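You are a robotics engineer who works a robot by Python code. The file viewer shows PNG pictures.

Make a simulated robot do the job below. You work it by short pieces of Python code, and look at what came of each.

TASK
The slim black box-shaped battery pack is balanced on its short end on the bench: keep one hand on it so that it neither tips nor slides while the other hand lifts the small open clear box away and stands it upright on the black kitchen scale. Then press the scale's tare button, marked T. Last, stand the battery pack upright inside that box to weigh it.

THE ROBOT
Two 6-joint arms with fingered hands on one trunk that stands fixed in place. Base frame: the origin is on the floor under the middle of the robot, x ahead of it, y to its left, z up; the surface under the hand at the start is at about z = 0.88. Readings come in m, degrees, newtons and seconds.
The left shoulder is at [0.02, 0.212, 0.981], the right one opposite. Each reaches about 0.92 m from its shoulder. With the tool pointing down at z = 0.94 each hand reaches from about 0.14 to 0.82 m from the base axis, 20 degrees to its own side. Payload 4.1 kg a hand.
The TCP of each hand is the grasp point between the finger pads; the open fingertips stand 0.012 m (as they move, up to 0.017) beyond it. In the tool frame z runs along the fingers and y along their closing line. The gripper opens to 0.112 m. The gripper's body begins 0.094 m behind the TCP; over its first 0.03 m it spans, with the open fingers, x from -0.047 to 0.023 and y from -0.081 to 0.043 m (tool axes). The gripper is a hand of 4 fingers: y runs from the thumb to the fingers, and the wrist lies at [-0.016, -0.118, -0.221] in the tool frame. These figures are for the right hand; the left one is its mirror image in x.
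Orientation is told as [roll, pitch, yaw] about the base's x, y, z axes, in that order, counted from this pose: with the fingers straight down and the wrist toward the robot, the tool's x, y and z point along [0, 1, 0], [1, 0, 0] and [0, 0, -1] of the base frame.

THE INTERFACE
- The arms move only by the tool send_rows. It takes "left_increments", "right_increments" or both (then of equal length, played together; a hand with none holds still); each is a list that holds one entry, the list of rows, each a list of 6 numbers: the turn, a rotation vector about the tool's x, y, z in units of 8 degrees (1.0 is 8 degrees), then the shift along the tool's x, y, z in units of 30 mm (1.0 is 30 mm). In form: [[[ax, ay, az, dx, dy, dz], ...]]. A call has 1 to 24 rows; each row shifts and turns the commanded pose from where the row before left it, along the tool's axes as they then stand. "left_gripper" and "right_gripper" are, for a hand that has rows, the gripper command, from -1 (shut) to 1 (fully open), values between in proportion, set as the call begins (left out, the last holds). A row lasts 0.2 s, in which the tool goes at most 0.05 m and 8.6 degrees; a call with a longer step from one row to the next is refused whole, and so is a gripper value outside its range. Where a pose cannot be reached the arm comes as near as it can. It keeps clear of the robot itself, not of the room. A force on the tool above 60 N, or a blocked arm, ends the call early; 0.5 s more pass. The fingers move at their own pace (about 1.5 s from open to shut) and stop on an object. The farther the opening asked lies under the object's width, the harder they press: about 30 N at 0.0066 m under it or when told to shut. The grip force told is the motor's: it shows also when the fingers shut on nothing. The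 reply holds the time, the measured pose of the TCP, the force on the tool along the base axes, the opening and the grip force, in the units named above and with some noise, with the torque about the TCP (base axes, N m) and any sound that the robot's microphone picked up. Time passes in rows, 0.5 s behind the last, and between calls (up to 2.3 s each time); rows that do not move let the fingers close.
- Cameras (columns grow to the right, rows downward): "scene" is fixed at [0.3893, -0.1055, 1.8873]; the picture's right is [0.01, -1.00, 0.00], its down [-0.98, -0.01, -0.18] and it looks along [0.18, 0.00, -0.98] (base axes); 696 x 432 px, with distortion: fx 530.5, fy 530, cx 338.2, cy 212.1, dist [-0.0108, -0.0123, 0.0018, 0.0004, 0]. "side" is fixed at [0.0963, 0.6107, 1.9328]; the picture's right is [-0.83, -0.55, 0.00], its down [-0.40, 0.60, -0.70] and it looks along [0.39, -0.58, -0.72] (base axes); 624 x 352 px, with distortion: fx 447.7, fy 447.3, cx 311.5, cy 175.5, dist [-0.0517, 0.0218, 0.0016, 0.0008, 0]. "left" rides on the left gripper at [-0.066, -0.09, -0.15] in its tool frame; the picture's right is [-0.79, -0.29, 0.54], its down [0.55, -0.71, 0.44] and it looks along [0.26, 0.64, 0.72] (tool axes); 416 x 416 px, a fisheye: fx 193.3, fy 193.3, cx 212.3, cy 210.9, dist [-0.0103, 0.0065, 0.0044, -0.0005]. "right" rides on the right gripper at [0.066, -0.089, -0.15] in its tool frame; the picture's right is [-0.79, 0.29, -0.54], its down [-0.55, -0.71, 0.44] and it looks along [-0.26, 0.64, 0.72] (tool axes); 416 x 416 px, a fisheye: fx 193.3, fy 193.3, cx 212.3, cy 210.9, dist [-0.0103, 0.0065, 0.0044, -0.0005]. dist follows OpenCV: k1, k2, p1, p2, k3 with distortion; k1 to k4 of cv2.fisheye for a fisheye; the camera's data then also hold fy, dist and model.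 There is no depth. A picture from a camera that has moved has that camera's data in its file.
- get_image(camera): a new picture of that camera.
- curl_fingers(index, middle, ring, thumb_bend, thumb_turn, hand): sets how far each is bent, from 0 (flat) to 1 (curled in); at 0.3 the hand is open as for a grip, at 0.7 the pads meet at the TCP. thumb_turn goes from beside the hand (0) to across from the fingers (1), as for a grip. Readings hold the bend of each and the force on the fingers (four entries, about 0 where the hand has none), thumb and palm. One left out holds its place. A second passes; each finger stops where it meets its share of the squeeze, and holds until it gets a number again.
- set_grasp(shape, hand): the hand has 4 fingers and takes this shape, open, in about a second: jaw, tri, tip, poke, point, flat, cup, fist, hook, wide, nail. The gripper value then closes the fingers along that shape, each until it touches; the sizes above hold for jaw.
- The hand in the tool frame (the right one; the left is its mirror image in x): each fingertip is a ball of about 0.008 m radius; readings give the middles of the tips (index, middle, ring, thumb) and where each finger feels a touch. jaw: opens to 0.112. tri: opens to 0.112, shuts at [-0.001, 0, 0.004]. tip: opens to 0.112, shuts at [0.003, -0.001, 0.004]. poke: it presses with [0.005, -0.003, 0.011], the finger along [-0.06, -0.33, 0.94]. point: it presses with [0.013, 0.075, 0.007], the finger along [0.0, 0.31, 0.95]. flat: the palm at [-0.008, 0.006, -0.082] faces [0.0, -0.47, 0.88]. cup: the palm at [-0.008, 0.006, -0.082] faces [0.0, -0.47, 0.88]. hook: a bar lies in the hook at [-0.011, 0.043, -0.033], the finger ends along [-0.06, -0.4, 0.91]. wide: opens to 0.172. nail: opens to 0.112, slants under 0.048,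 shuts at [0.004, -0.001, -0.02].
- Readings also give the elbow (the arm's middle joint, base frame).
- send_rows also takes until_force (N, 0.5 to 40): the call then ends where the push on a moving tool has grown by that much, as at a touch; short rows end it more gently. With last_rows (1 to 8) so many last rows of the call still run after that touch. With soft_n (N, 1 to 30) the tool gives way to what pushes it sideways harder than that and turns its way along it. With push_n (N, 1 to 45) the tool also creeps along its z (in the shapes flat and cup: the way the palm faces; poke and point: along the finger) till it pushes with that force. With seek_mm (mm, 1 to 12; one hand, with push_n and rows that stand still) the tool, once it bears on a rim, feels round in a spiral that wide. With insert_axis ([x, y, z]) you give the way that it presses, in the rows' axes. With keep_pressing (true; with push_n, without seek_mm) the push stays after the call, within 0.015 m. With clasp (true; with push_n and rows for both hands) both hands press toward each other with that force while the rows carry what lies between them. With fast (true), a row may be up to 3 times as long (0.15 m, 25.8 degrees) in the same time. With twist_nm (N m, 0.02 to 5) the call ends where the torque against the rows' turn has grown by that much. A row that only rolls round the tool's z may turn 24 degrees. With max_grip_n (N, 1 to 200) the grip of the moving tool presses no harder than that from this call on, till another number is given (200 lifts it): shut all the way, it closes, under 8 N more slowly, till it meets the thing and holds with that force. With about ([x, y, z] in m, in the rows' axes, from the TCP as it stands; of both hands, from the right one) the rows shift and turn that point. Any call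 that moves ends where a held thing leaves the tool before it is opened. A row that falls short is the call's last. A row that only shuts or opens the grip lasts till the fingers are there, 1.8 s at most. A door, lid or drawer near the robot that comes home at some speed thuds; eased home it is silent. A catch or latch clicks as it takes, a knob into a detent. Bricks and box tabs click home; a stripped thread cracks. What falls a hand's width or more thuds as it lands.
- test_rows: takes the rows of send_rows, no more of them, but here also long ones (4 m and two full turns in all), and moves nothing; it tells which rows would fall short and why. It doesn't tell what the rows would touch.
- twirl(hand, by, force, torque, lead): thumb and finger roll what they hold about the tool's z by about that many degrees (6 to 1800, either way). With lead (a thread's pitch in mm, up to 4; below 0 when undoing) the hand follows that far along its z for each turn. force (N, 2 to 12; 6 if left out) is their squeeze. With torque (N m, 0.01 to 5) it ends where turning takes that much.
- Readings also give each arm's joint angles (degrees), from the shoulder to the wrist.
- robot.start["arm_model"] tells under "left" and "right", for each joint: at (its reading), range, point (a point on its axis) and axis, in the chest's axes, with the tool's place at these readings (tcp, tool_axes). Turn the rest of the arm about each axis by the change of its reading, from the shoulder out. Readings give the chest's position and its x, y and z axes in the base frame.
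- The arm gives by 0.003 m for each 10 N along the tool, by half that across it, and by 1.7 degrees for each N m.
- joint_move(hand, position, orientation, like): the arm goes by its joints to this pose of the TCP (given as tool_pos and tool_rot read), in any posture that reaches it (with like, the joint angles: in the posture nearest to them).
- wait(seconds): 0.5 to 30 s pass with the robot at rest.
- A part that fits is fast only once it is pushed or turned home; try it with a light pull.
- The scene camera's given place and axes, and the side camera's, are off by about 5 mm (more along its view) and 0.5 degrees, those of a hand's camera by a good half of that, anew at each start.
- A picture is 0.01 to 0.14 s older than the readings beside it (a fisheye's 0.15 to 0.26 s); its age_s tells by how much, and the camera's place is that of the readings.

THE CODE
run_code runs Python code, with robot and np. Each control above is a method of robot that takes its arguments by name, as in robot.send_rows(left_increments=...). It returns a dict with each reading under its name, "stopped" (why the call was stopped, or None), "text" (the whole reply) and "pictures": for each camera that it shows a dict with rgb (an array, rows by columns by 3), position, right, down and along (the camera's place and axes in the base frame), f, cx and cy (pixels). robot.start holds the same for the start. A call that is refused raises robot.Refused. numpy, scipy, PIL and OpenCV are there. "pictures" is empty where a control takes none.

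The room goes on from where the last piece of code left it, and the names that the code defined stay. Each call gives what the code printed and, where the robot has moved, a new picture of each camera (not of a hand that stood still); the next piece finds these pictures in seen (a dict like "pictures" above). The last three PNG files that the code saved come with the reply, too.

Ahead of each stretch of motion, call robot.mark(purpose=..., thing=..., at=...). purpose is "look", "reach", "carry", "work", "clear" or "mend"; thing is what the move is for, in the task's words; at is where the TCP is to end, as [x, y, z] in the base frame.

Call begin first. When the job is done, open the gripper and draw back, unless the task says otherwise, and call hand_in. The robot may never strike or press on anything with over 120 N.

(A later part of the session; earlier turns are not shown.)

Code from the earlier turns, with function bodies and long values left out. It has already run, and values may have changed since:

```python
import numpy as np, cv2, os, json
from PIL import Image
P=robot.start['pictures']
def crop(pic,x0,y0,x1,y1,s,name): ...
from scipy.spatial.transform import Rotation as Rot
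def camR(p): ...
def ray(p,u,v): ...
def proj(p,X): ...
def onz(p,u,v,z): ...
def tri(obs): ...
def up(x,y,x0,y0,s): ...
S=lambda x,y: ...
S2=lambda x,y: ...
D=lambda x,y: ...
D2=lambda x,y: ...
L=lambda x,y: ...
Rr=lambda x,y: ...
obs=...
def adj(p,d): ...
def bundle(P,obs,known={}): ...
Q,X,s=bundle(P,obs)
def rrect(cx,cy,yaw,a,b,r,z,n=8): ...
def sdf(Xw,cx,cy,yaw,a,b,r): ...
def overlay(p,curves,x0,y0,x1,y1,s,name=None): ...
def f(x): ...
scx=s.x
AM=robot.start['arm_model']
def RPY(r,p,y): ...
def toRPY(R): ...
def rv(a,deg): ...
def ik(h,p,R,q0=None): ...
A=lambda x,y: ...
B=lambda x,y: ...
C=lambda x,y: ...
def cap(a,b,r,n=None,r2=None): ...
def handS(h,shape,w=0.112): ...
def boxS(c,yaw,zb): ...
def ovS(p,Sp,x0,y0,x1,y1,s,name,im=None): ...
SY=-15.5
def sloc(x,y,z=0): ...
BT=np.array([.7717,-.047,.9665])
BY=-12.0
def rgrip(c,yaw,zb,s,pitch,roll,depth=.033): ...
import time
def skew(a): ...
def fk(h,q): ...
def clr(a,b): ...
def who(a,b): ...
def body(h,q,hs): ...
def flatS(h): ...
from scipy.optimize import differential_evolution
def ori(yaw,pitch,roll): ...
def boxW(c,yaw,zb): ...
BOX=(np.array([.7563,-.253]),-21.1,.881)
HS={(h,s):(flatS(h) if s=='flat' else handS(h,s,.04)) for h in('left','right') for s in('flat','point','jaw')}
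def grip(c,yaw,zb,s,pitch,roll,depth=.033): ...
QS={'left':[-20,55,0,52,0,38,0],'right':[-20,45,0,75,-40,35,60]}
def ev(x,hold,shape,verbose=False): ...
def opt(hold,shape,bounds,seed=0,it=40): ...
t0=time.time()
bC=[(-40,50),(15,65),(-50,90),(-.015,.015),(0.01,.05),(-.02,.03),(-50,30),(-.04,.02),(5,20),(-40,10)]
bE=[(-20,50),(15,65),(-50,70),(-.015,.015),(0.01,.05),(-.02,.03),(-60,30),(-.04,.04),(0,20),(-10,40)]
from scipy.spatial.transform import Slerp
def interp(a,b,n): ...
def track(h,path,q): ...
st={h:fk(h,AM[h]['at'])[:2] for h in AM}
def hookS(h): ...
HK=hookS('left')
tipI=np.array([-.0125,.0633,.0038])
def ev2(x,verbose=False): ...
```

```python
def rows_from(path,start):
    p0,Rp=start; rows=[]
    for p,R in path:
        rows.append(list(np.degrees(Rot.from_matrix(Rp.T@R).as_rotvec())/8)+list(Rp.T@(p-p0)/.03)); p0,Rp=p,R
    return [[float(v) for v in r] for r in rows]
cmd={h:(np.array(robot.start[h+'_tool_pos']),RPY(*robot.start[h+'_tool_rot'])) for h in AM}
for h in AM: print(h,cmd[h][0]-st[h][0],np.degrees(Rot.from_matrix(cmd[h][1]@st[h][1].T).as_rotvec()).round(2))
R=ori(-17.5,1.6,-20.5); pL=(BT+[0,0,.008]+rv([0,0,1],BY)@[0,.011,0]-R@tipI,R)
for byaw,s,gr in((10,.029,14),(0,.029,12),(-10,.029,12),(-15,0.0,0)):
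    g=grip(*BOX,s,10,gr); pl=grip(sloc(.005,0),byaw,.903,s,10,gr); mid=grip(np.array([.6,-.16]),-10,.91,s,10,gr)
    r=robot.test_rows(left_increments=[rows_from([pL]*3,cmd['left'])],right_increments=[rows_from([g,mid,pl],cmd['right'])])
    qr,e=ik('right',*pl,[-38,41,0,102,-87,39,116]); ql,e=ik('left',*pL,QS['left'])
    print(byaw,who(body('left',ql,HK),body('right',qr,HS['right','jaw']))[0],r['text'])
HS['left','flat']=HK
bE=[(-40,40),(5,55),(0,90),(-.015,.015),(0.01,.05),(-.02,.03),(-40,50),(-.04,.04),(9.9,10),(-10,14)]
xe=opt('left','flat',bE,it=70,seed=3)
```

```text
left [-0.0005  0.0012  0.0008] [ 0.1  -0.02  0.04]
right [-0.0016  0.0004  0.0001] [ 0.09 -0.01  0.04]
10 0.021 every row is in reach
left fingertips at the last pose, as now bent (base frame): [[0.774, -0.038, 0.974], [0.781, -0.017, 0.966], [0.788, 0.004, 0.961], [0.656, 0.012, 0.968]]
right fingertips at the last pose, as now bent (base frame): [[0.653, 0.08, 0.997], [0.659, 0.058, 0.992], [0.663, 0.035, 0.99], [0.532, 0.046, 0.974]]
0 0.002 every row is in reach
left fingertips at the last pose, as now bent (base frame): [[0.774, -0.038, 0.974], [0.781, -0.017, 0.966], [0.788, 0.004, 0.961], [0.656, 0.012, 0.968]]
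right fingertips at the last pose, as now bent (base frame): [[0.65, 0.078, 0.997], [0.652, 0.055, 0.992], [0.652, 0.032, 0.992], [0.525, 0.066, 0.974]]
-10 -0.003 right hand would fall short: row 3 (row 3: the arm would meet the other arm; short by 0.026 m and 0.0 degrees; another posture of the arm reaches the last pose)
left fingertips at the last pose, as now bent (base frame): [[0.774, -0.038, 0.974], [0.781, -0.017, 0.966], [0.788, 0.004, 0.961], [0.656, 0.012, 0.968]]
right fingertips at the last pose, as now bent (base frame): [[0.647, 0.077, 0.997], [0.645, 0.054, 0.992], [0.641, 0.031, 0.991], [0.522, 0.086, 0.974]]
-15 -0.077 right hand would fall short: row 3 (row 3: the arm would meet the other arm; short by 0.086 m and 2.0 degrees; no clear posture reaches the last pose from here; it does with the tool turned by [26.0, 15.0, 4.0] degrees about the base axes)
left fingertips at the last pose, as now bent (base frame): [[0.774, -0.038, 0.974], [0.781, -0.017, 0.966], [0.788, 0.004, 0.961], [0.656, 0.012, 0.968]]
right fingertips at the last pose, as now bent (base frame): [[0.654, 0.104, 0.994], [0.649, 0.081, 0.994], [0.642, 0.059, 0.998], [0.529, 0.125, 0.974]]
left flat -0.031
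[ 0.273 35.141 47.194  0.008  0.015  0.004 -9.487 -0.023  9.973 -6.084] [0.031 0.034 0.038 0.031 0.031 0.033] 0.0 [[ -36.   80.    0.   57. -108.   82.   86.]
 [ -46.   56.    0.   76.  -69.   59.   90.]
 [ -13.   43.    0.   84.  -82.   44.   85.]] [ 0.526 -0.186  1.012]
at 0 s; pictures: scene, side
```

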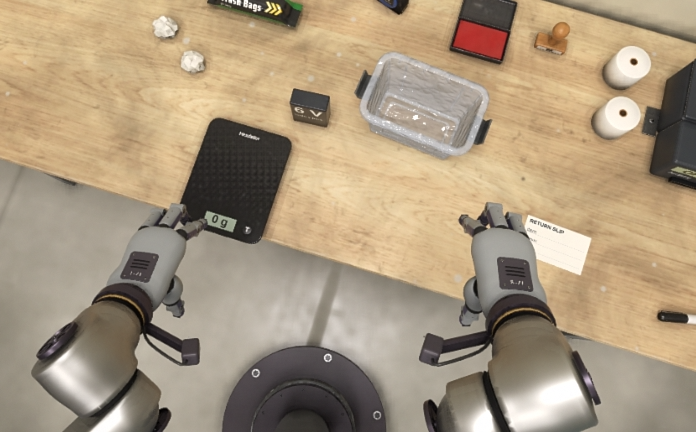

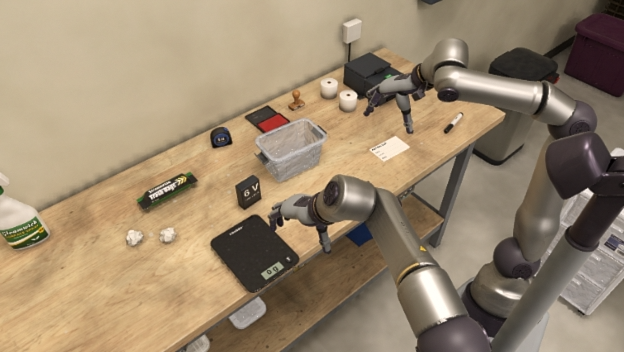

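```python
def holdS():
    s=[cap([-.016,-.118,-.221],[-.016,-.070,-.157],.041),cap([-.016,-.06,-.143],[-.016,-.05,-.135],.033)]
    for x in(.004,-.013,-.031): s.append(cap([x,-.045,-.125],[x,.027,-.090],.019))
    s.append(cap([.02,-.075,-.16],[.06,-.093,-.158],.009)); s.append(np.array([[.066,-.096,-.158,.021]]))
    for M,Pp,T in(([.009,.032,-.085],[.011,.051,-.036],[.012,.063,.004]),([-.012,.038,-.08],[-.012,.08,-.05],[-.011,.11,-.018]),([-.034,.033,-.083],[-.036,.075,-.053],[-.034,.105,-.022])):
        s+= [cap(M,Pp,.011),cap(Pp,T,.010,r2=.008)]
    s+=[cap([.012,-.033,-.105],[.04,-.0,-.072],.018,r2=.013),cap([.04,0,-.072],[.053,.04,-.04],.010)]
    s=np.vstack(s); s[:,0]*=-1
    return s
HK=holdS()
def ev3(x,verbose=False):
    yaw,pitch,roll,off,xc,byaw,s,gr=x; gp=10
    R=ori(yaw,pitch,roll); pt=BT+[0,0,.008]+rv([0,0,1],BY)@[0,off,0]; p=pt-R@tipI
    q,e=ik('left',p,R,QS['left'])
    if e>1e-3: return .1+e
    LB=body('left',q,HK); pen=max(0,34-q[3])*.002+2*max(0,s+.045+.045*np.tan(np.radians(gr))-.086)
    out=[]; qr=[-38,41,0,102,-87,39,116]
    for dx,dy,zb,dz in((0,0,.897,.04),(0,0,.904,0),(-.012,-.04,.908,0),(-.03,-.09,.91,0)):
        c=sloc(xc+dx,dy); pg,Rg=grip(c,byaw,zb,s,gp,gr); pg=pg-Rg[:,2]*dz; qr,e=ik('right',pg,Rg,qr); RB=body('right',qr,HS['right','jaw'])
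        out+=[clr(LB,boxW(c,byaw,zb)),clr(LB,RB)+(.01 if dz else 0)]
        if verbose: print(qr.round(),who(LB,boxW(c,byaw,zb)),who(LB,RB))
    if verbose: print(np.round(x,3),np.round(out,3),round(pen,3),q.round())
    return -min(out)+pen
r=differential_evolution(ev3,[(-45,0),(-15,20),(-40,5),(0,.015),(0.004,.025),(-10,8),(0,.035),(5,14)],popsize=6,maxiter=55,seed=2,polish=False,tol=0); ev3(r.x,True); x3=r.x
# battery pick / place by the right hand
hs27=handS('right','jaw',.045)
for p_,r_ in((0,10),(0,15),(0,20),(0,25),(4,10),(4,15),(4,20)):
    Rk=ori(BY,p_,r_); pk=BT+[0,0,-.013]+rv([0,0,1],BY)@[0,.005,0]
    qk,e=ik('right',pk,Rk,[-12,45,0,55,-40,40,60]); qk2,e2=ik('right',pk+[-.01,0,.06],Rk,qk)
    o=[]
    for psi in(-25,-35,-45):
        c=sloc(.008,0); pp=np.r_[c[:2],.971]; qp,e3=ik('right',pp,ori(psi,p_,r_),[-35,50,0,70,-70,45,110]); o.append((psi,qp.round()[3:].tolist(),round(e3,3),clr(body('right',qp,hs27),boxW(c,5,.896)).round(3)))
    print(p_,r_,qk.round(),round(e,4),round(e2,4),qk2[3].round(),o)
print([onz(Q['scene'],u,v,.881).round(3) for u,v in(up(560,822,170,100,6),up(895,940,170,100,6))], sloc(-.1094,-.08), sloc(-.1094,.08))
```

```text
[-30.  31.   0. 107. -88.  18.  99.] (np.float64(0.025), array([0.733, 0.069, 1.053, 0.019]), array([0.707, 0.067, 1.01 , 0.006])) (np.float64(0.01), array([0.632, 0.031, 1.148, 0.021]), array([0.598, 0.033, 1.112, 0.019]))
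[ -28.   35.    0.  108. -104.   17.  113.] (np.float64(0.019), array([0.733, 0.069, 1.053, 0.019]), array([0.707, 0.067, 1.017, 0.006])) (np.float64(0.019), array([0.482, 0.131, 1.189, 0.041]), array([0.464, 0.07 , 1.139, 0.021]))
[ -24.   29.    0.  115. -112.   16.  119.] (np.float64(0.026), array([ 0.719, -0.008,  1.057,  0.013]), array([ 0.691, -0.01 ,  1.021,  0.006])) (np.float64(0.044), array([0.632, 0.031, 1.148, 0.021]), array([0.582, 0.008, 1.085, 0.019]))
[ -19.   22.    0.  122. -124.   13.  127.] (np.float64(0.041), array([0.69 , 0.08 , 1.088, 0.033]), array([0.643, 0.072, 1.023, 0.006])) (np.float64(0.081), array([0.632, 0.031, 1.148, 0.021]), array([ 0.551, -0.035,  1.087,  0.019]))
[-13.762  -2.009 -27.793   0.014   0.004   7.602   0.03   13.563] [0.025 0.02  0.019 0.019 0.026 0.044 0.041 0.081] 0.0 [-18.  62.   0.  34.   4.  53.   7.]
0 10 [-22.  76.   0.  13. -32.  62.  38.] 0.0024 0.0136 13.0 [(-25, [70.0, -58.0, 54.0, 96.0], np.float64(0.0), np.float64(0.004)), (-35, [63.0, -57.0, 63.0, 102.0], np.float64(0.0), np.float64(0.008)), (-45, [54.0, -55.0, 73.0, 107.0], np.float64(0.0), np.float64(0.008))]
0 15 [-21.  66.   0.  36. -33.  48.  46.] 0.0 0.0052 13.0 [(-25, [77.0, -62.0, 47.0, 104.0], np.float64(0.0), np.float64(0.004)), (-35, [72.0, -61.0, 56.0, 111.0], np.float64(0.0), np.float64(0.008)), (-45, [65.0, -59.0, 65.0, 116.0], np.float64(0.0), np.float64(0.008))]
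0 20 [-19.  62.   0.  43. -30.  41.  48.] 0.0 0.0 32.0 [(-25, [84.0, -67.0, 41.0, 112.0], np.float64(0.0), np.float64(0.004)), (-35, [80.0, -66.0, 49.0, 120.0], np.float64(0.0), np.float64(0.008)), (-45, [74.0, -64.0, 58.0, 125.0], np.float64(0.0), np.float64(0.008))]
0 25 [-18.  60.   0.  48. -26.  35.  48.] 0.0 0.0 41.0 [(-25, [90.0, -76.0, 35.0, 123.0], np.float64(0.0), np.float64(0.004)), (-35, [87.0, -74.0, 44.0, 130.0], np.float64(0.0), np.float64(0.006)), (-45, [82.0, -70.0, 53.0, 135.0], np.float64(0.0), np.float64(0.007))]
4 10 [-22.  63.   0.  46. -45.  43.  55.] 0.0 0.0 33.0 [(-25, [75.0, -65.0, 53.0, 103.0], np.float64(0.0), np.float64(0.005)), (-35, [68.0, -62.0, 62.0, 108.0], np.float64(0.0), np.float64(0.008)), (-45, [58.0, -60.0, 72.0, 111.0], np.float64(0.0), np.float64(0.008))]
4 15 [-20.  60.   0.  52. -44.  37.  57.] 0.0 0.0 43.0 [(-25, [82.0, -70.0, 46.0, 111.0], np.float64(0.0), np.float64(0.005)), (-35, [76.0, -67.0, 56.0, 116.0], np.float64(0.0), np.float64(0.008)), (-45, [68.0, -64.0, 65.0, 120.0], np.float64(0.0), np.float64(0.009))]
4 20 [-19.  58.   0.  57. -41.  31.  58.] 0.0 0.0 49.0 [(-25, [88.0, -77.0, 41.0, 121.0], np.float64(0.0), np.float64(0.003)), (-35, [84.0, -74.0, 50.0, 126.0], np.float64(0.0), np.float64(0.005)), (-45, [77.0, -69.0, 59.0, 129.0], np.float64(0.0), np.float64(0.008))]
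[array([0.528, 0.04 , 0.881]), array([ 0.492, -0.068,  0.881])] [0.50919976 0.04874544 0.        ] [0.5519579  0.20292631 0.        ]
at 0 s; pictures: none, as the robot has not moved
```

```python
RL=ori(-15,0,-26); ptL=BT+[0,0,.008]+rv([0,0,1],BY)@[0,.012,0]
print(ik('left',ptL-RL@tipI,RL,QS['left']))
robot.mark(purpose='reach',thing='battery pack',at=(ptL-RL@tipI).round(3).tolist())
r=robot.curl_fingers(hand='left',index=0.3,middle=0.08,ring=0.05,thumb_bend=0.05,thumb_turn=0.0)
print(r['text'])
```

```text
(array([-18.44241074,  59.98620799,   0.        ,  38.47318242,   3.88571972,  49.26045925,   5.09339357]), np.float64(4.179499988776432e-07))
time_s: 1.3
left_tool_pos: [0.4495, 0.1157, 1.1293]
left_tool_rot: [0.1, 0.0, -6.3]
left_wrist_force: [-0.5, 0.9, -1.3]
left_mean force: [-0.06, 0.04, 0.07]
left_ft_torque: [-0.04, 0.0, 0.02]
left_gripper_width: 0.1352
left_grasp_force: 0.0
left_shape: fingers
left_bend: [0.3, 0.11, 0.05, 0.16, 0.67]
left_finger forces: [0.0, 0.1, 0.0, 0.1, 0.0, 0.1]
left_fingertips: [[-0.0125, 0.0633, 0.0038], [0.0114, 0.1006, -0.0077], [0.0373, 0.1023, -0.0212], [-0.052, -0.0815, -0.015]]
left_joint angles: [-38.4, 6.1, 0.0, 108.1, -43.5, 51.3, 49.0]
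left_elbow: [0.078, 0.2923, 1.3422]
right_tool_pos: [0.4444, -0.2726, 1.1992]
right_tool_rot: [0.1, 0.0, -6.3]
right_wrist_force: [1.0, -0.5, -0.2]
right_mean force: [0.13, 0.06, -0.22]
right_ft_torque: [0.02, -0.01, 0.0]
right_gripper_width: 0.1115
right_grasp_force: 0.0
right_shape: jaw
right_bend: [0.3, 0.3, 0.3, 0.3, 0.97]
right_finger forces: [0.1, 0.0, 0.0, 0.0, 0.0, 0.0]
right_fingertips: [[0.012, 0.0628, 0.0035], [-0.0115, 0.064, 0.0038], [-0.0345, 0.0642, 0.0003], [0.0004, -0.0637, 0.0015]]
right_joint angles: [-25.3, -0.7, 0.0, 93.3, -38.3, 64.6, 34.6]
right_elbow: [0.0521, -0.3287, 1.3339]
chest position: [0.0005, 0.0001, 0.9806]
chest axes: [[1.0, 0.0, 0.0], [0.0, 1.0, 0.0], [0.0, 0.0, 1.0]]
at 1 s; pictures: scene, left, side
```

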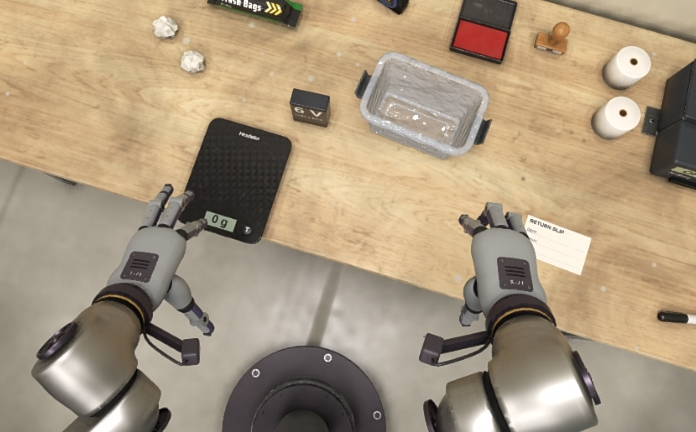

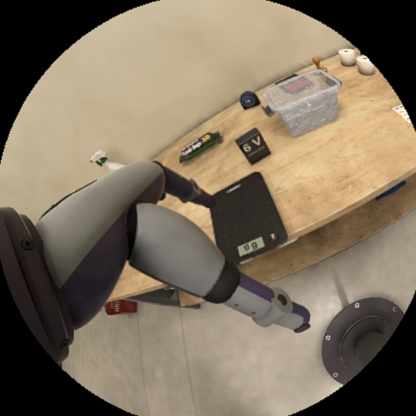

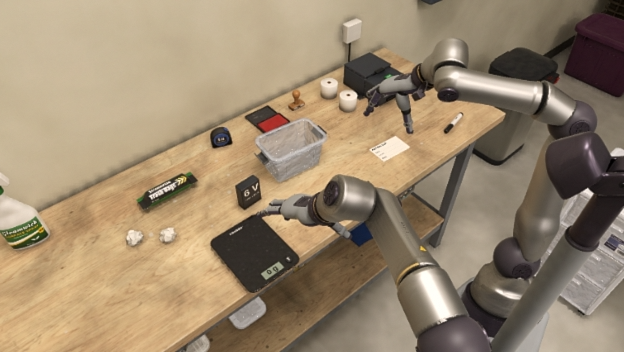

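```python
r=robot.get_image(camera='left'); print(r['text']); print(r.keys())
crop(r['pictures']['left'],0,0,416,416,2,'a.png')
```

```text
taken
dict_keys(['stopped', 'text', 'taken', 'pictures'])
at 1 s; pictures: a.png
```

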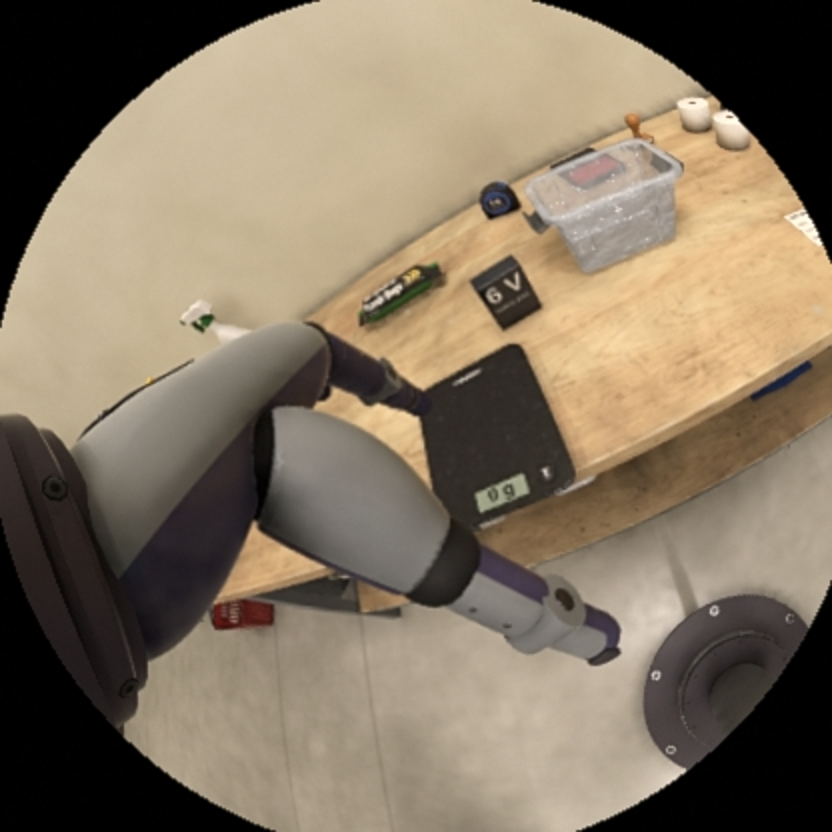

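```python
def bez(pts,t):
    pts=[np.array(p,float) for p in pts]
    while len(pts)>1: pts=[a+(b-a)*t for a,b in zip(pts[:-1],pts[1:])]
    return pts[0]
def ease(n):
    t=np.linspace(0,1,n+1)[1:]; return 0.25*t+0.75*(0.5-0.5*np.cos(np.pi*t))
def curve(a,b,n,via=(),rot_end=1.0,rot_start=0.0):
    sl=Slerp([0,1],Rot.from_matrix([a[1],b[1]]))
    return [(bez([a[0],*via,b[0]],t),sl(float(np.clip((t-rot_start)/(rot_end-rot_start),0,1))).as_matrix()) for t in ease(n)]
last=dict(robot.start)
def meas(h,r=None):
    r=r or last; return np.array(r[h+'_tool_pos']),RPY(*r[h+'_tool_rot'])
def tips(h,r=None):
    r=r or last; p,R=meas(h,r); return np.array(r[h+'_fingertips'])@R.T+p
def show(r,hs=('left','right')):
    print('t',r['time_s'],'stopped:',r['stopped'])
    for h in hs:
        print(' ',h,r[h+'_tool_pos'],r[h+'_tool_rot'],'F',r[h+'_wrist_force'],r.get(h+'_mean force'),'M',r[h+'_ft_torque'],'w',r[h+'_gripper_width'],r[h+'_grasp_force'],'ff',r[h+'_finger forces'],'bend',r[h+'_bend'],'q',r[h+'_joint angles'])
    ex=[l for l in r['text'].split('\n') if not l.startswith(('left_','right_','chest','time_s'))]+[l for l in r['text'].split('\n') if 'touch' in l]
    if ex: print('  ',ex)
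def go(test=False,**kw):
    global last
    args={}; paths={}
    for h in('left','right'):
        if h in kw: paths[h]=kw.pop(h); args[h+'_increments']=[rows_from(paths[h],cmd[h])]
    if test: print(robot.test_rows(**args)['text']); return
    r=robot.send_rows(**args,**kw); last=r
    for h in paths: cmd[h]=paths[h][-1] if not r['stopped'] else meas(h)
    show(r); return r
GS,GP,GR=.028,10,12
gB=grip(*BOX,GS,GP,GR); preB=(gB[0]-gB[1][:,2]*.062,gB[1])
RLp=ori(-15,1.5,-26); preL=(ptL+[0,0,.018]-RLp@tipI,RLp)
pl=curve(cmd['left'],preL,11,via=[preL[0]+[-.08,.03,.035]]); pr_=curve(cmd['right'],preB,11,via=[preB[0]+[-.05,-.005,.07]])
print(track('left',pl,AM['left']['at'])[0][-3:].round(),preB[0],preL[0])
go(test=True,left=pl,right=pr_)
robot.mark(purpose='reach',thing='battery pack (left hand) and clear box (right hand)',at=preL[0].round(3).tolist())
r=go(left=pl,right=pr_,right_gripper=0.05)
print(tips('left').round(4),tips('right').round(4),r['left_fingertips'],r['right_fingertips'])
```

```text
[[-20.  53.   0.  50.  -1.  44.   8.]
 [-19.  56.   0.  43.   2.  47.   6.]
 [-19.  59.   0.  39.   4.  49.   5.]] [ 0.68137519 -0.26791803  1.02572382] [ 0.71646394 -0.00643743  0.98877948]
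every row is in reach
left fingertips at the last pose, as now bent (base frame): [[0.774, -0.037, 0.992], [0.816, -0.021, 0.993], [0.826, 0.007, 0.993], [0.627, -0.026, 1.022]]
right fingertips at the last pose, as now bent (base frame): [[0.745, -0.28, 1.035], [0.739, -0.301, 1.03], [0.73, -0.323, 1.03], [0.624, -0.246, 1.012]]
t 3.9 stopped: None
  left [0.7148, -0.0082, 0.9881] [-25.9, -1.5, -14.8] F [0.1, 0.8, -0.4] None M [0.03, -0.04, -0.03] w 0.1698 0.0 ff [0.1, 0.0, 0.1, 0.0, 0.1, 0.0] bend [0.3, 0.08, 0.05, 0.0, 0.05] q [-19.1, 58.4, 0.0, 39.7, 3.6, 48.2, 5.4]
  right [0.682, -0.2686, 1.0241] [11.8, -10.0, -21.1] F [0.6, -0.4, -0.3] None M [0.02, 0.01, 0.04] w 0.0578 0.0 ff [0.1, 0.0, 0.1, 0.0, 0.0, 0.0] bend [0.49, 0.49, 0.49, 0.49, 1.0] q [-4.8, 28.4, 0.0, 94.3, -73.6, 23.9, 81.2]
   ["left joints allow a turn about the tool's z of: [20.0, -40.0]", "right joints allow a turn about the tool's z of: [70.0, -10.0]"]
[[ 0.7726 -0.0368  0.9918]
 [ 0.8205 -0.0221  0.9956]
 [ 0.8245  0.0071  0.9936]
 [ 0.6474 -0.0564  1.1261]] [[ 0.7188 -0.272   1.0279]
 [ 0.7124 -0.2918  1.0253]
 [ 0.7073 -0.312   1.0238]
 [ 0.648  -0.2553  1.0147]] [[-0.0125, 0.0633, 0.0038], [0.0101, 0.1059, -0.0102], [0.0373, 0.1023, -0.0212], [-0.1183, -0.0492, -0.0975]] [[0.0094, 0.0357, 0.0045], [-0.0115, 0.0364, 0.0029], [-0.0322, 0.0386, 0.0005], [-0.0004, -0.0376, 0.0029]]
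at 4 s; pictures: scene, right, left, side
```

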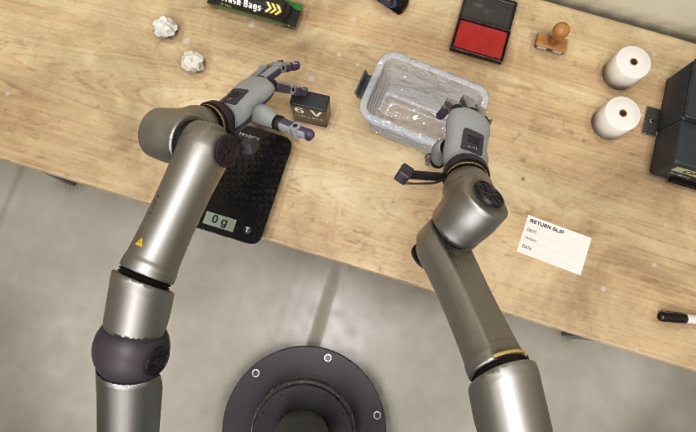

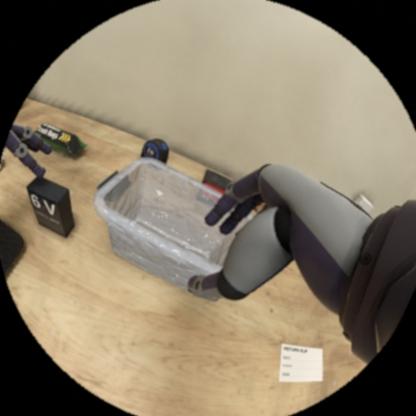

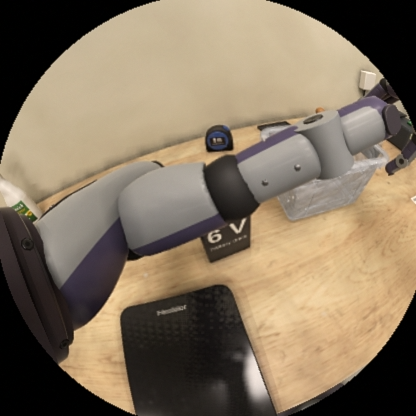

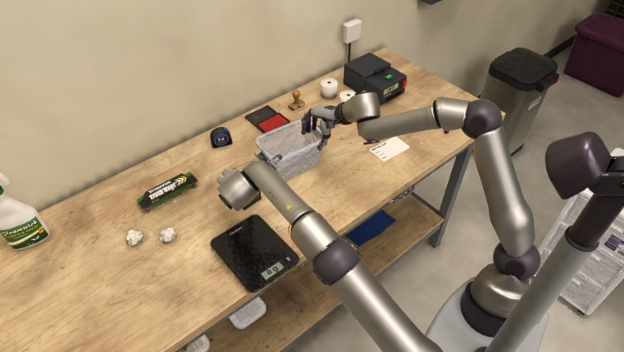

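```python
dS={c:s_ for c,s_ in zip(P,bundle(P,obs)[2].x[:24].reshape(4,6))}
def fixcam(c,p):
    if c in('scene','side'): return adj(p,dS[c])
    Rrel=camR(p).T@camR(P[c])   # rotation of the camera since the start
    return adj(p,np.r_[Rrel@dS[c][:3],Rrel@dS[c][3:]])
def cur_(): return {c:fixcam(c,p) for c,p in seen.items()}
V1=cur_(); raw1=dict(seen); r1=last
def batC(c=BT,yaw=BY,R=None):
    R=rv([0,0,1],yaw) if R is None else R; a,b,h=.0135,.0337,.085
    k=np.array([[a,b,0],[a,-b,0],[-a,-b,0],[-a,b,0],[a,b,0],[a,b,-h],[-a,b,-h],[-a,b,0],[-a,b,-h],[-a,-b,-h],[-a,-b,0],[-a,-b,-h],[a,-b,-h],[a,-b,0]])
    return k@R.T+c
def boxC(c,yaw,zb): return [rrect(c[0],c[1],yaw,.069,.105,.026,zb+.117),rrect(c[0],c[1],yaw,.057,.092,.015,zb+.117),rrect(c[0],c[1],yaw,.046,.08,.01,zb)]
cur=[batC()]+boxC(*BOX)+[t[None] for t in np.vstack([tips('left'),tips('right')])]
overlay(V1['scene'],cur,240,40,510,190,5,'a.png')
overlay(V1['right'],cur,0,110,280,310,5,'b.png')
overlay(V1['left'],cur+[rrect(*scx,.896)],110,110,416,416,4,'c.png');
```

```text
at 4 s; pictures: a.png, b.png, c.png
```

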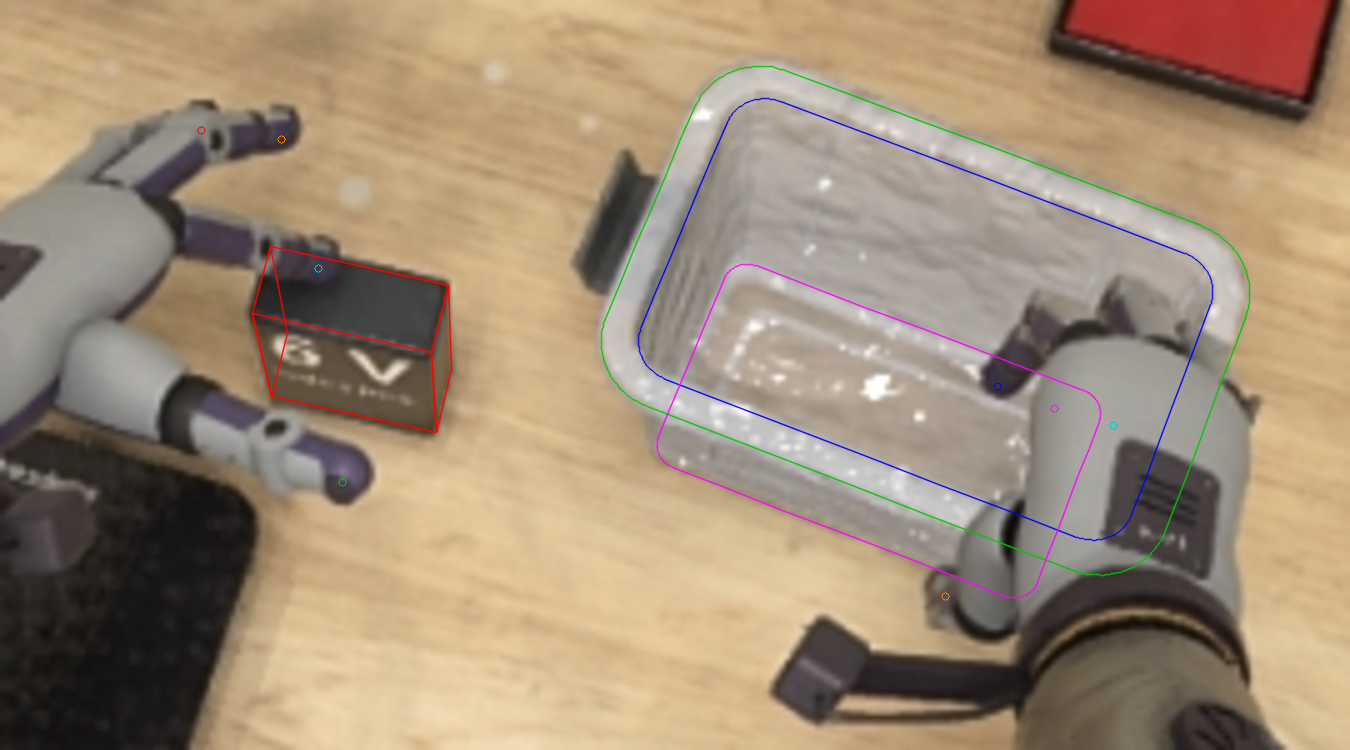

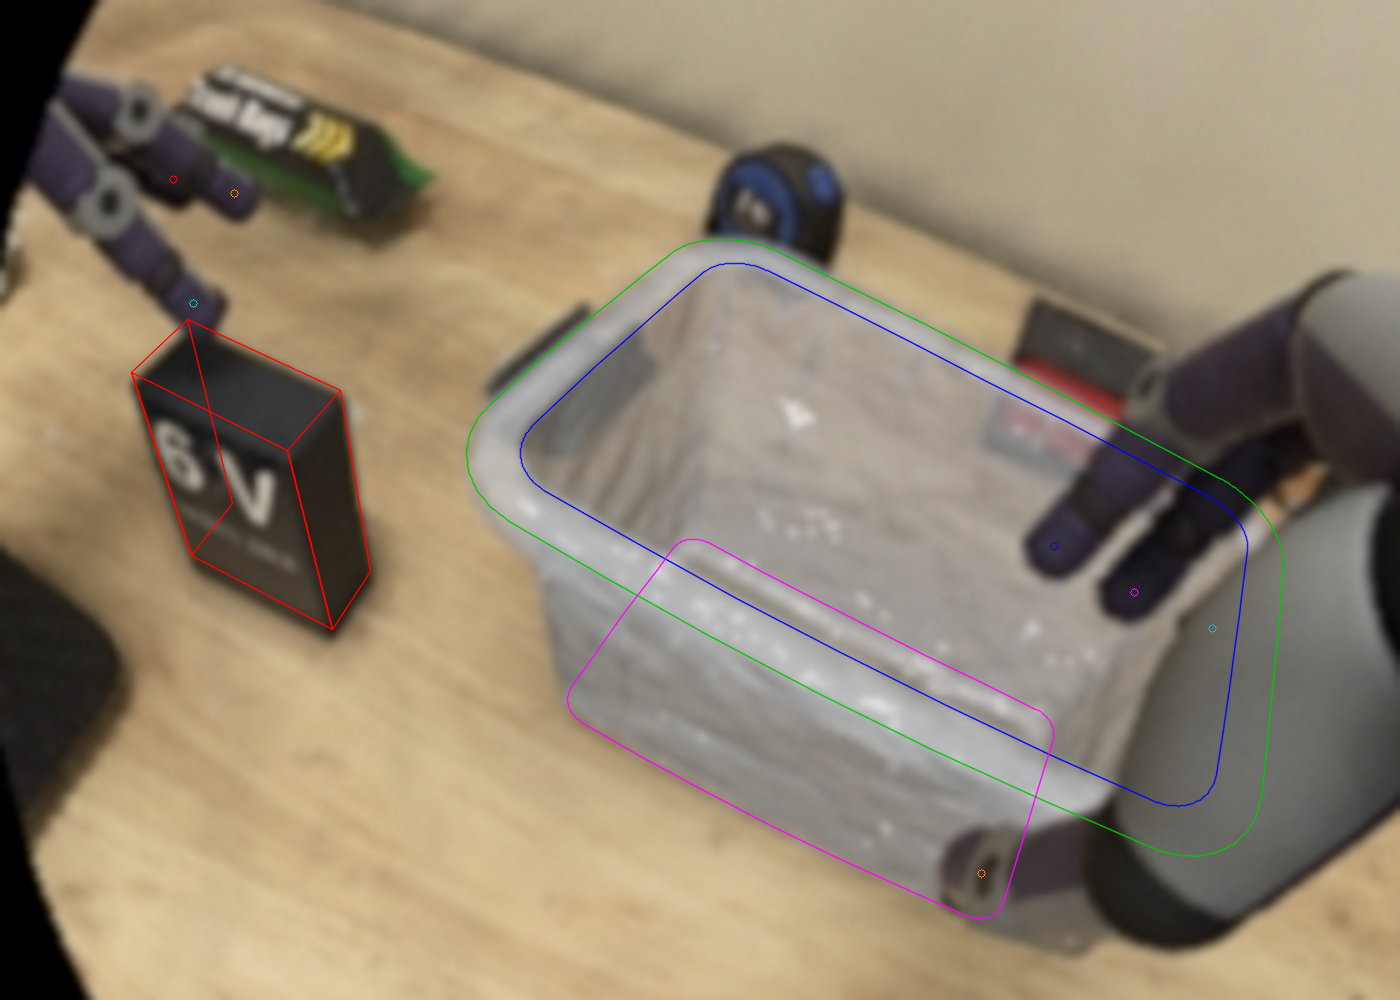

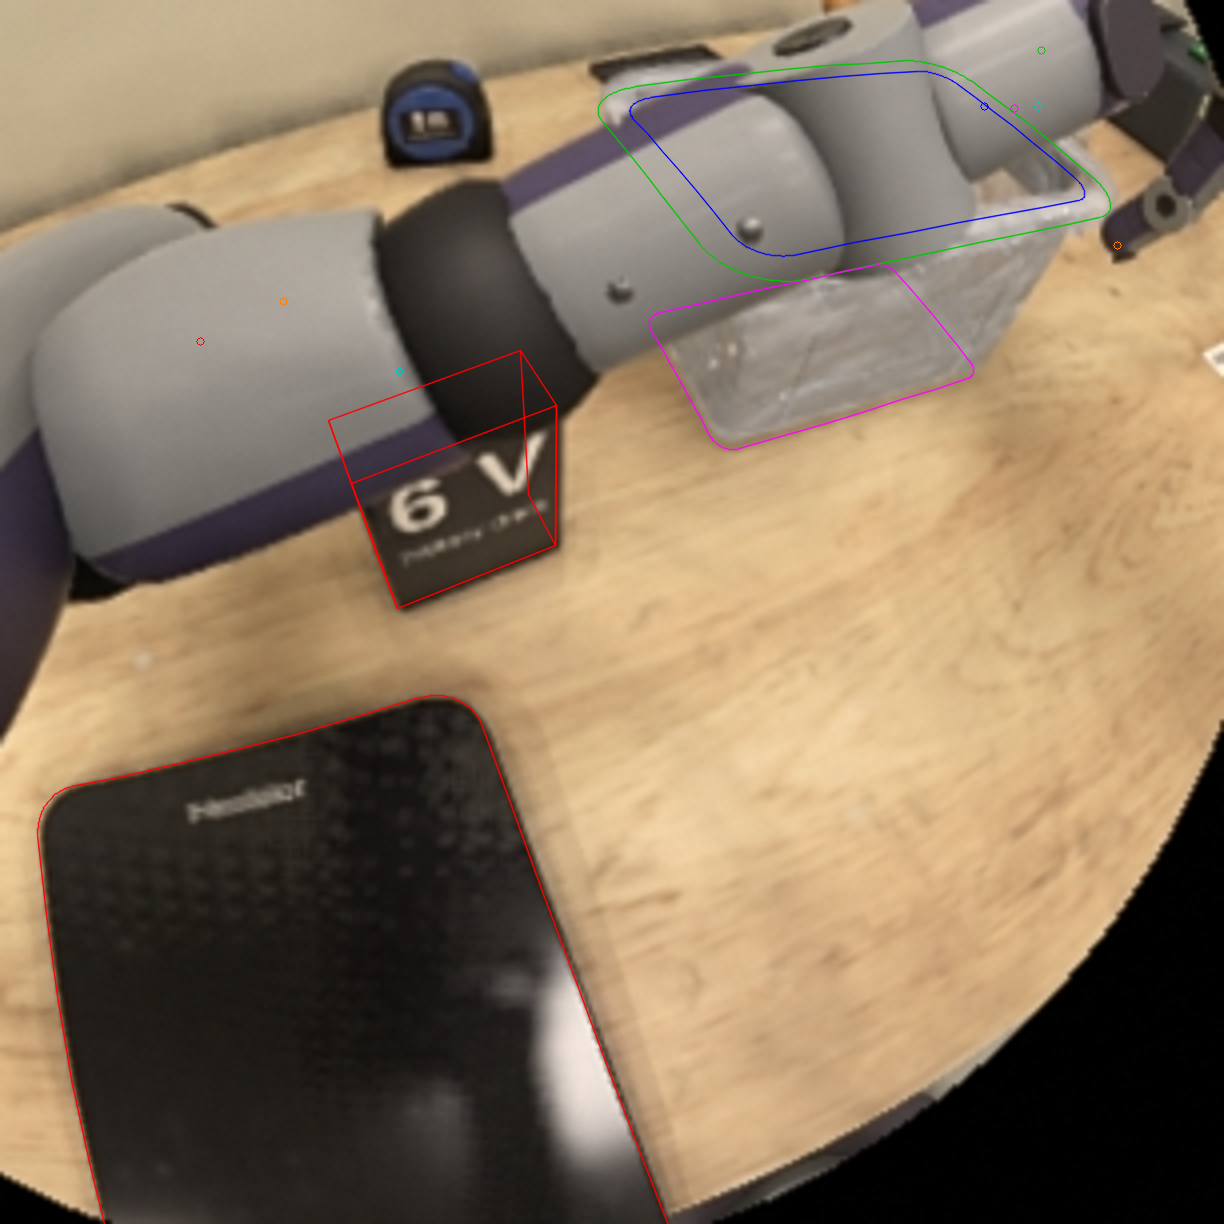

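```python
robot.mark(purpose='reach',thing='battery pack',at=(ptL-RL@tipI).round(3).tolist())
r=robot.curl_fingers(hand='left',thumb_bend=0.85); last=r; show(r,['left'])
print(tips('left').round(4),r['left_fingertips'])
```

```text
t 5.2 stopped: None
  left [0.7147, -0.0083, 0.9882] [-25.9, -1.5, -14.8] F [0.8, 1.2, 0.7] [0.42, 0.08, -0.03] M [0.02, 0.02, -0.06] w 0.0878 0.1 ff [0.0, 0.0, 0.0, 0.0, 0.0, 0.0] bend [0.3, 0.08, 0.05, 0.86, 0.16] q [-19.1, 58.3, 0.0, 39.9, 3.5, 48.0, 5.5]
[[ 0.7725 -0.0369  0.9919]
 [ 0.8204 -0.0222  0.9957]
 [ 0.8244  0.007   0.9937]
 [ 0.7297 -0.0642  1.0801]] [[-0.0125, 0.0633, 0.0038], [0.0101, 0.1059, -0.0102], [0.0373, 0.1023, -0.0212], [-0.085, 0.0312, -0.06]]
at 5 s; pictures: scene, left, side
```

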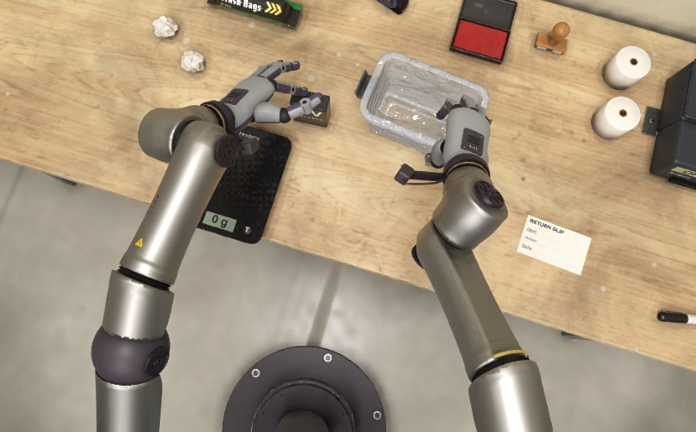

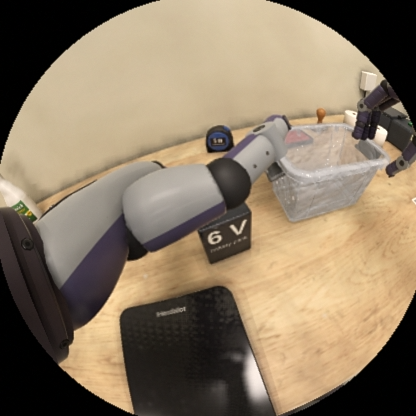

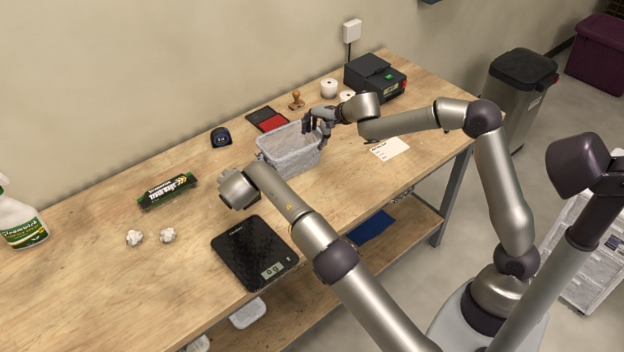

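```python
pL=ptL-RL@tipI
path=curve(cmd['left'],(pL+[0,0,.005],RL),3)+[(pL+[0,0,.005-.001*i],RL) for i in range(1,12)]
robot.mark(purpose='work',thing='battery pack (steady it)',at=pL.round(3).tolist())
r=go(left=path,until_force=2.5)
print(tips('left').round(4),r['left_fingertips']); print(r['text'])
```

```text
t 7.6 stopped: stopped in row 10 (left hand): the force on the tool changed by as much as was asked; the commanded pose now lies on the row's line, as far along as the tool got
  left [0.7179, -0.0085, 0.9748] [-26.3, -0.8, -15.1] F [1.6, -0.5, 4.4] None M [-0.14, -0.26, -0.07] w 0.0739 2.1 ff [4.2, 0.1, 0.0, 0.0, 0.0, 0.0] bend [0.33, 0.08, 0.05, 0.85, 0.16] q [-18.5, 59.8, 0.0, 38.7, 4.4, 48.4, 4.6]
  right [0.6818, -0.2688, 1.0246] [12.0, -10.0, -21.0] F [1.1, -0.5, -1.2] None M [0.01, 0.0, 0.0] w 0.0578 0.1 ff [0.0, 0.0, 0.0, 0.0, 0.0, 0.0] bend [0.49, 0.49, 0.49, 0.49, 1.0] q [-4.7, 28.3, 0.0, 94.3, -73.7, 23.9, 81.2]
   ["left joints allow a turn about the tool's z of: [20.0, -30.0]", "stopped in row 10 (left hand): the force on the tool changed by as much as was asked; the commanded pose now lies on the row's line, as far along as the tool got", 'left_touch: [[-0.0078, 0.0635, 0.0098], -, -, -]']
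[[ 0.7715 -0.0356  0.976 ]
 [ 0.8236 -0.023   0.9809]
 [ 0.8278  0.0062  0.9787]
 [ 0.7395 -0.0575  1.0559]] [[-0.0111, 0.0588, 0.0051], [0.0101, 0.1059, -0.0102], [0.0373, 0.1023, -0.0212], [-0.0731, 0.0348, -0.0538]]
time_s: 7.6
left_tool_pos: [0.7179, -0.0085, 0.9748]
left_tool_rot: [-26.3, -0.8, -15.1]
left_wrist_force: [1.6, -0.5, 4.4]
left_ft_torque: [-0.14, -0.26, -0.07]
left_gripper_width: 0.0739
left_grasp_force: 2.1
left_shape: fingers
left_bend: [0.33, 0.08, 0.05, 0.85, 0.16]
left_finger forces: [4.2, 0.1, 0.0, 0.0, 0.0, 0.0]
left_fingertips: [[-0.0111, 0.0588, 0.0051], [0.0101, 0.1059, -0.0102], [0.0373, 0.1023, -0.0212], [-0.0731, 0.0348, -0.0538]]
left_touch: [[-0.0078, 0.0635, 0.0098], -, -, -]
left_joint angles: [-18.5, 59.8, 0.0, 38.7, 4.4, 48.4, 4.6]
left_elbow: [0.3397, 0.166, 1.1628]
right_tool_pos: [0.6818, -0.2688, 1.0246]
right_tool_rot: [12.0, -10.0, -21.0]
right_wrist_force: [1.1, -0.5, -1.2]
right_ft_torque: [0.01, 0.0, 0.0]
right_gripper_width: 0.0578
right_grasp_force: 0.1
right_shape: jaw
right_bend: [0.49, 0.49, 0.49, 0.49, 1.0]
right_finger forces: [0.0, 0.0, 0.0, 0.0, 0.0, 0.0]
right_fingertips: [[0.0094, 0.0357, 0.0045], [-0.0115, 0.0364, 0.0029], [-0.0322, 0.0386, 0.0005], [-0.0004, -0.0376, 0.0029]]
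right_joint angles: [-4.7, 28.3, 0.0, 94.3, -73.7, 23.9, 81.2]
right_elbow: [0.2306, -0.2999, 1.2763]
left joints allow a turn about the tool's z of: [20.0, -30.0]
chest position: [0.0005, 0.0001, 0.9806]
chest axes: [[1.0, 0.0, 0.0001], [0.0, 1.0, 0.0], [-0.0001, 0.0, 1.0]]
stopped in row 10 (left hand): the force on the tool changed by as much as was asked; the commanded pose now lies on the row's line, as far along as the tool got
at 8 s; pictures: scene, left, side
```

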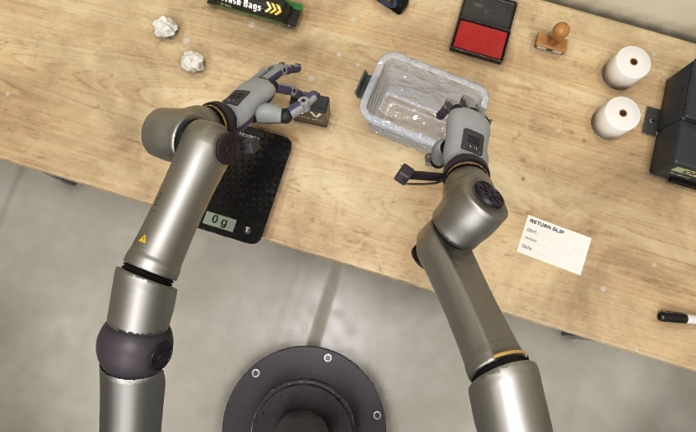

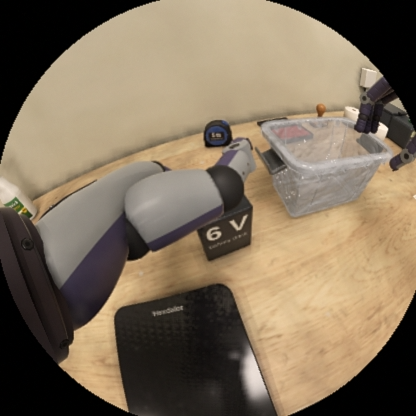

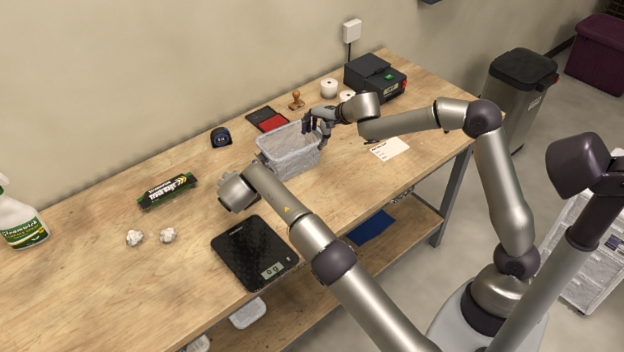

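```python
V2=cur_(); pr2=robot.get_image(camera='right')['pictures']['right']; V2['right']=fixcam('right',pr2)
cur=[batC()]+[t[None] for t in tips('left')]
a=overlay(V2['scene'],cur,270,70,350,140,9); b=overlay(V1['scene'],cur,270,70,350,140,9); Image.fromarray(np.hstack([b,a])).save('a.png')
a=overlay(V2['right'],cur,0,130,90,250,8); b=overlay(V1['right'],cur,0,130,90,250,8); Image.fromarray(np.hstack([b,a])).save('b.png')
a=overlay(V2['left'],cur,180,180,280,280,7); b=overlay(V1['left'],cur,180,180,280,280,7); Image.fromarray(np.hstack([b,a])).save('c.png')
```

```text
at 8 s; pictures: a.png, b.png, c.png
```

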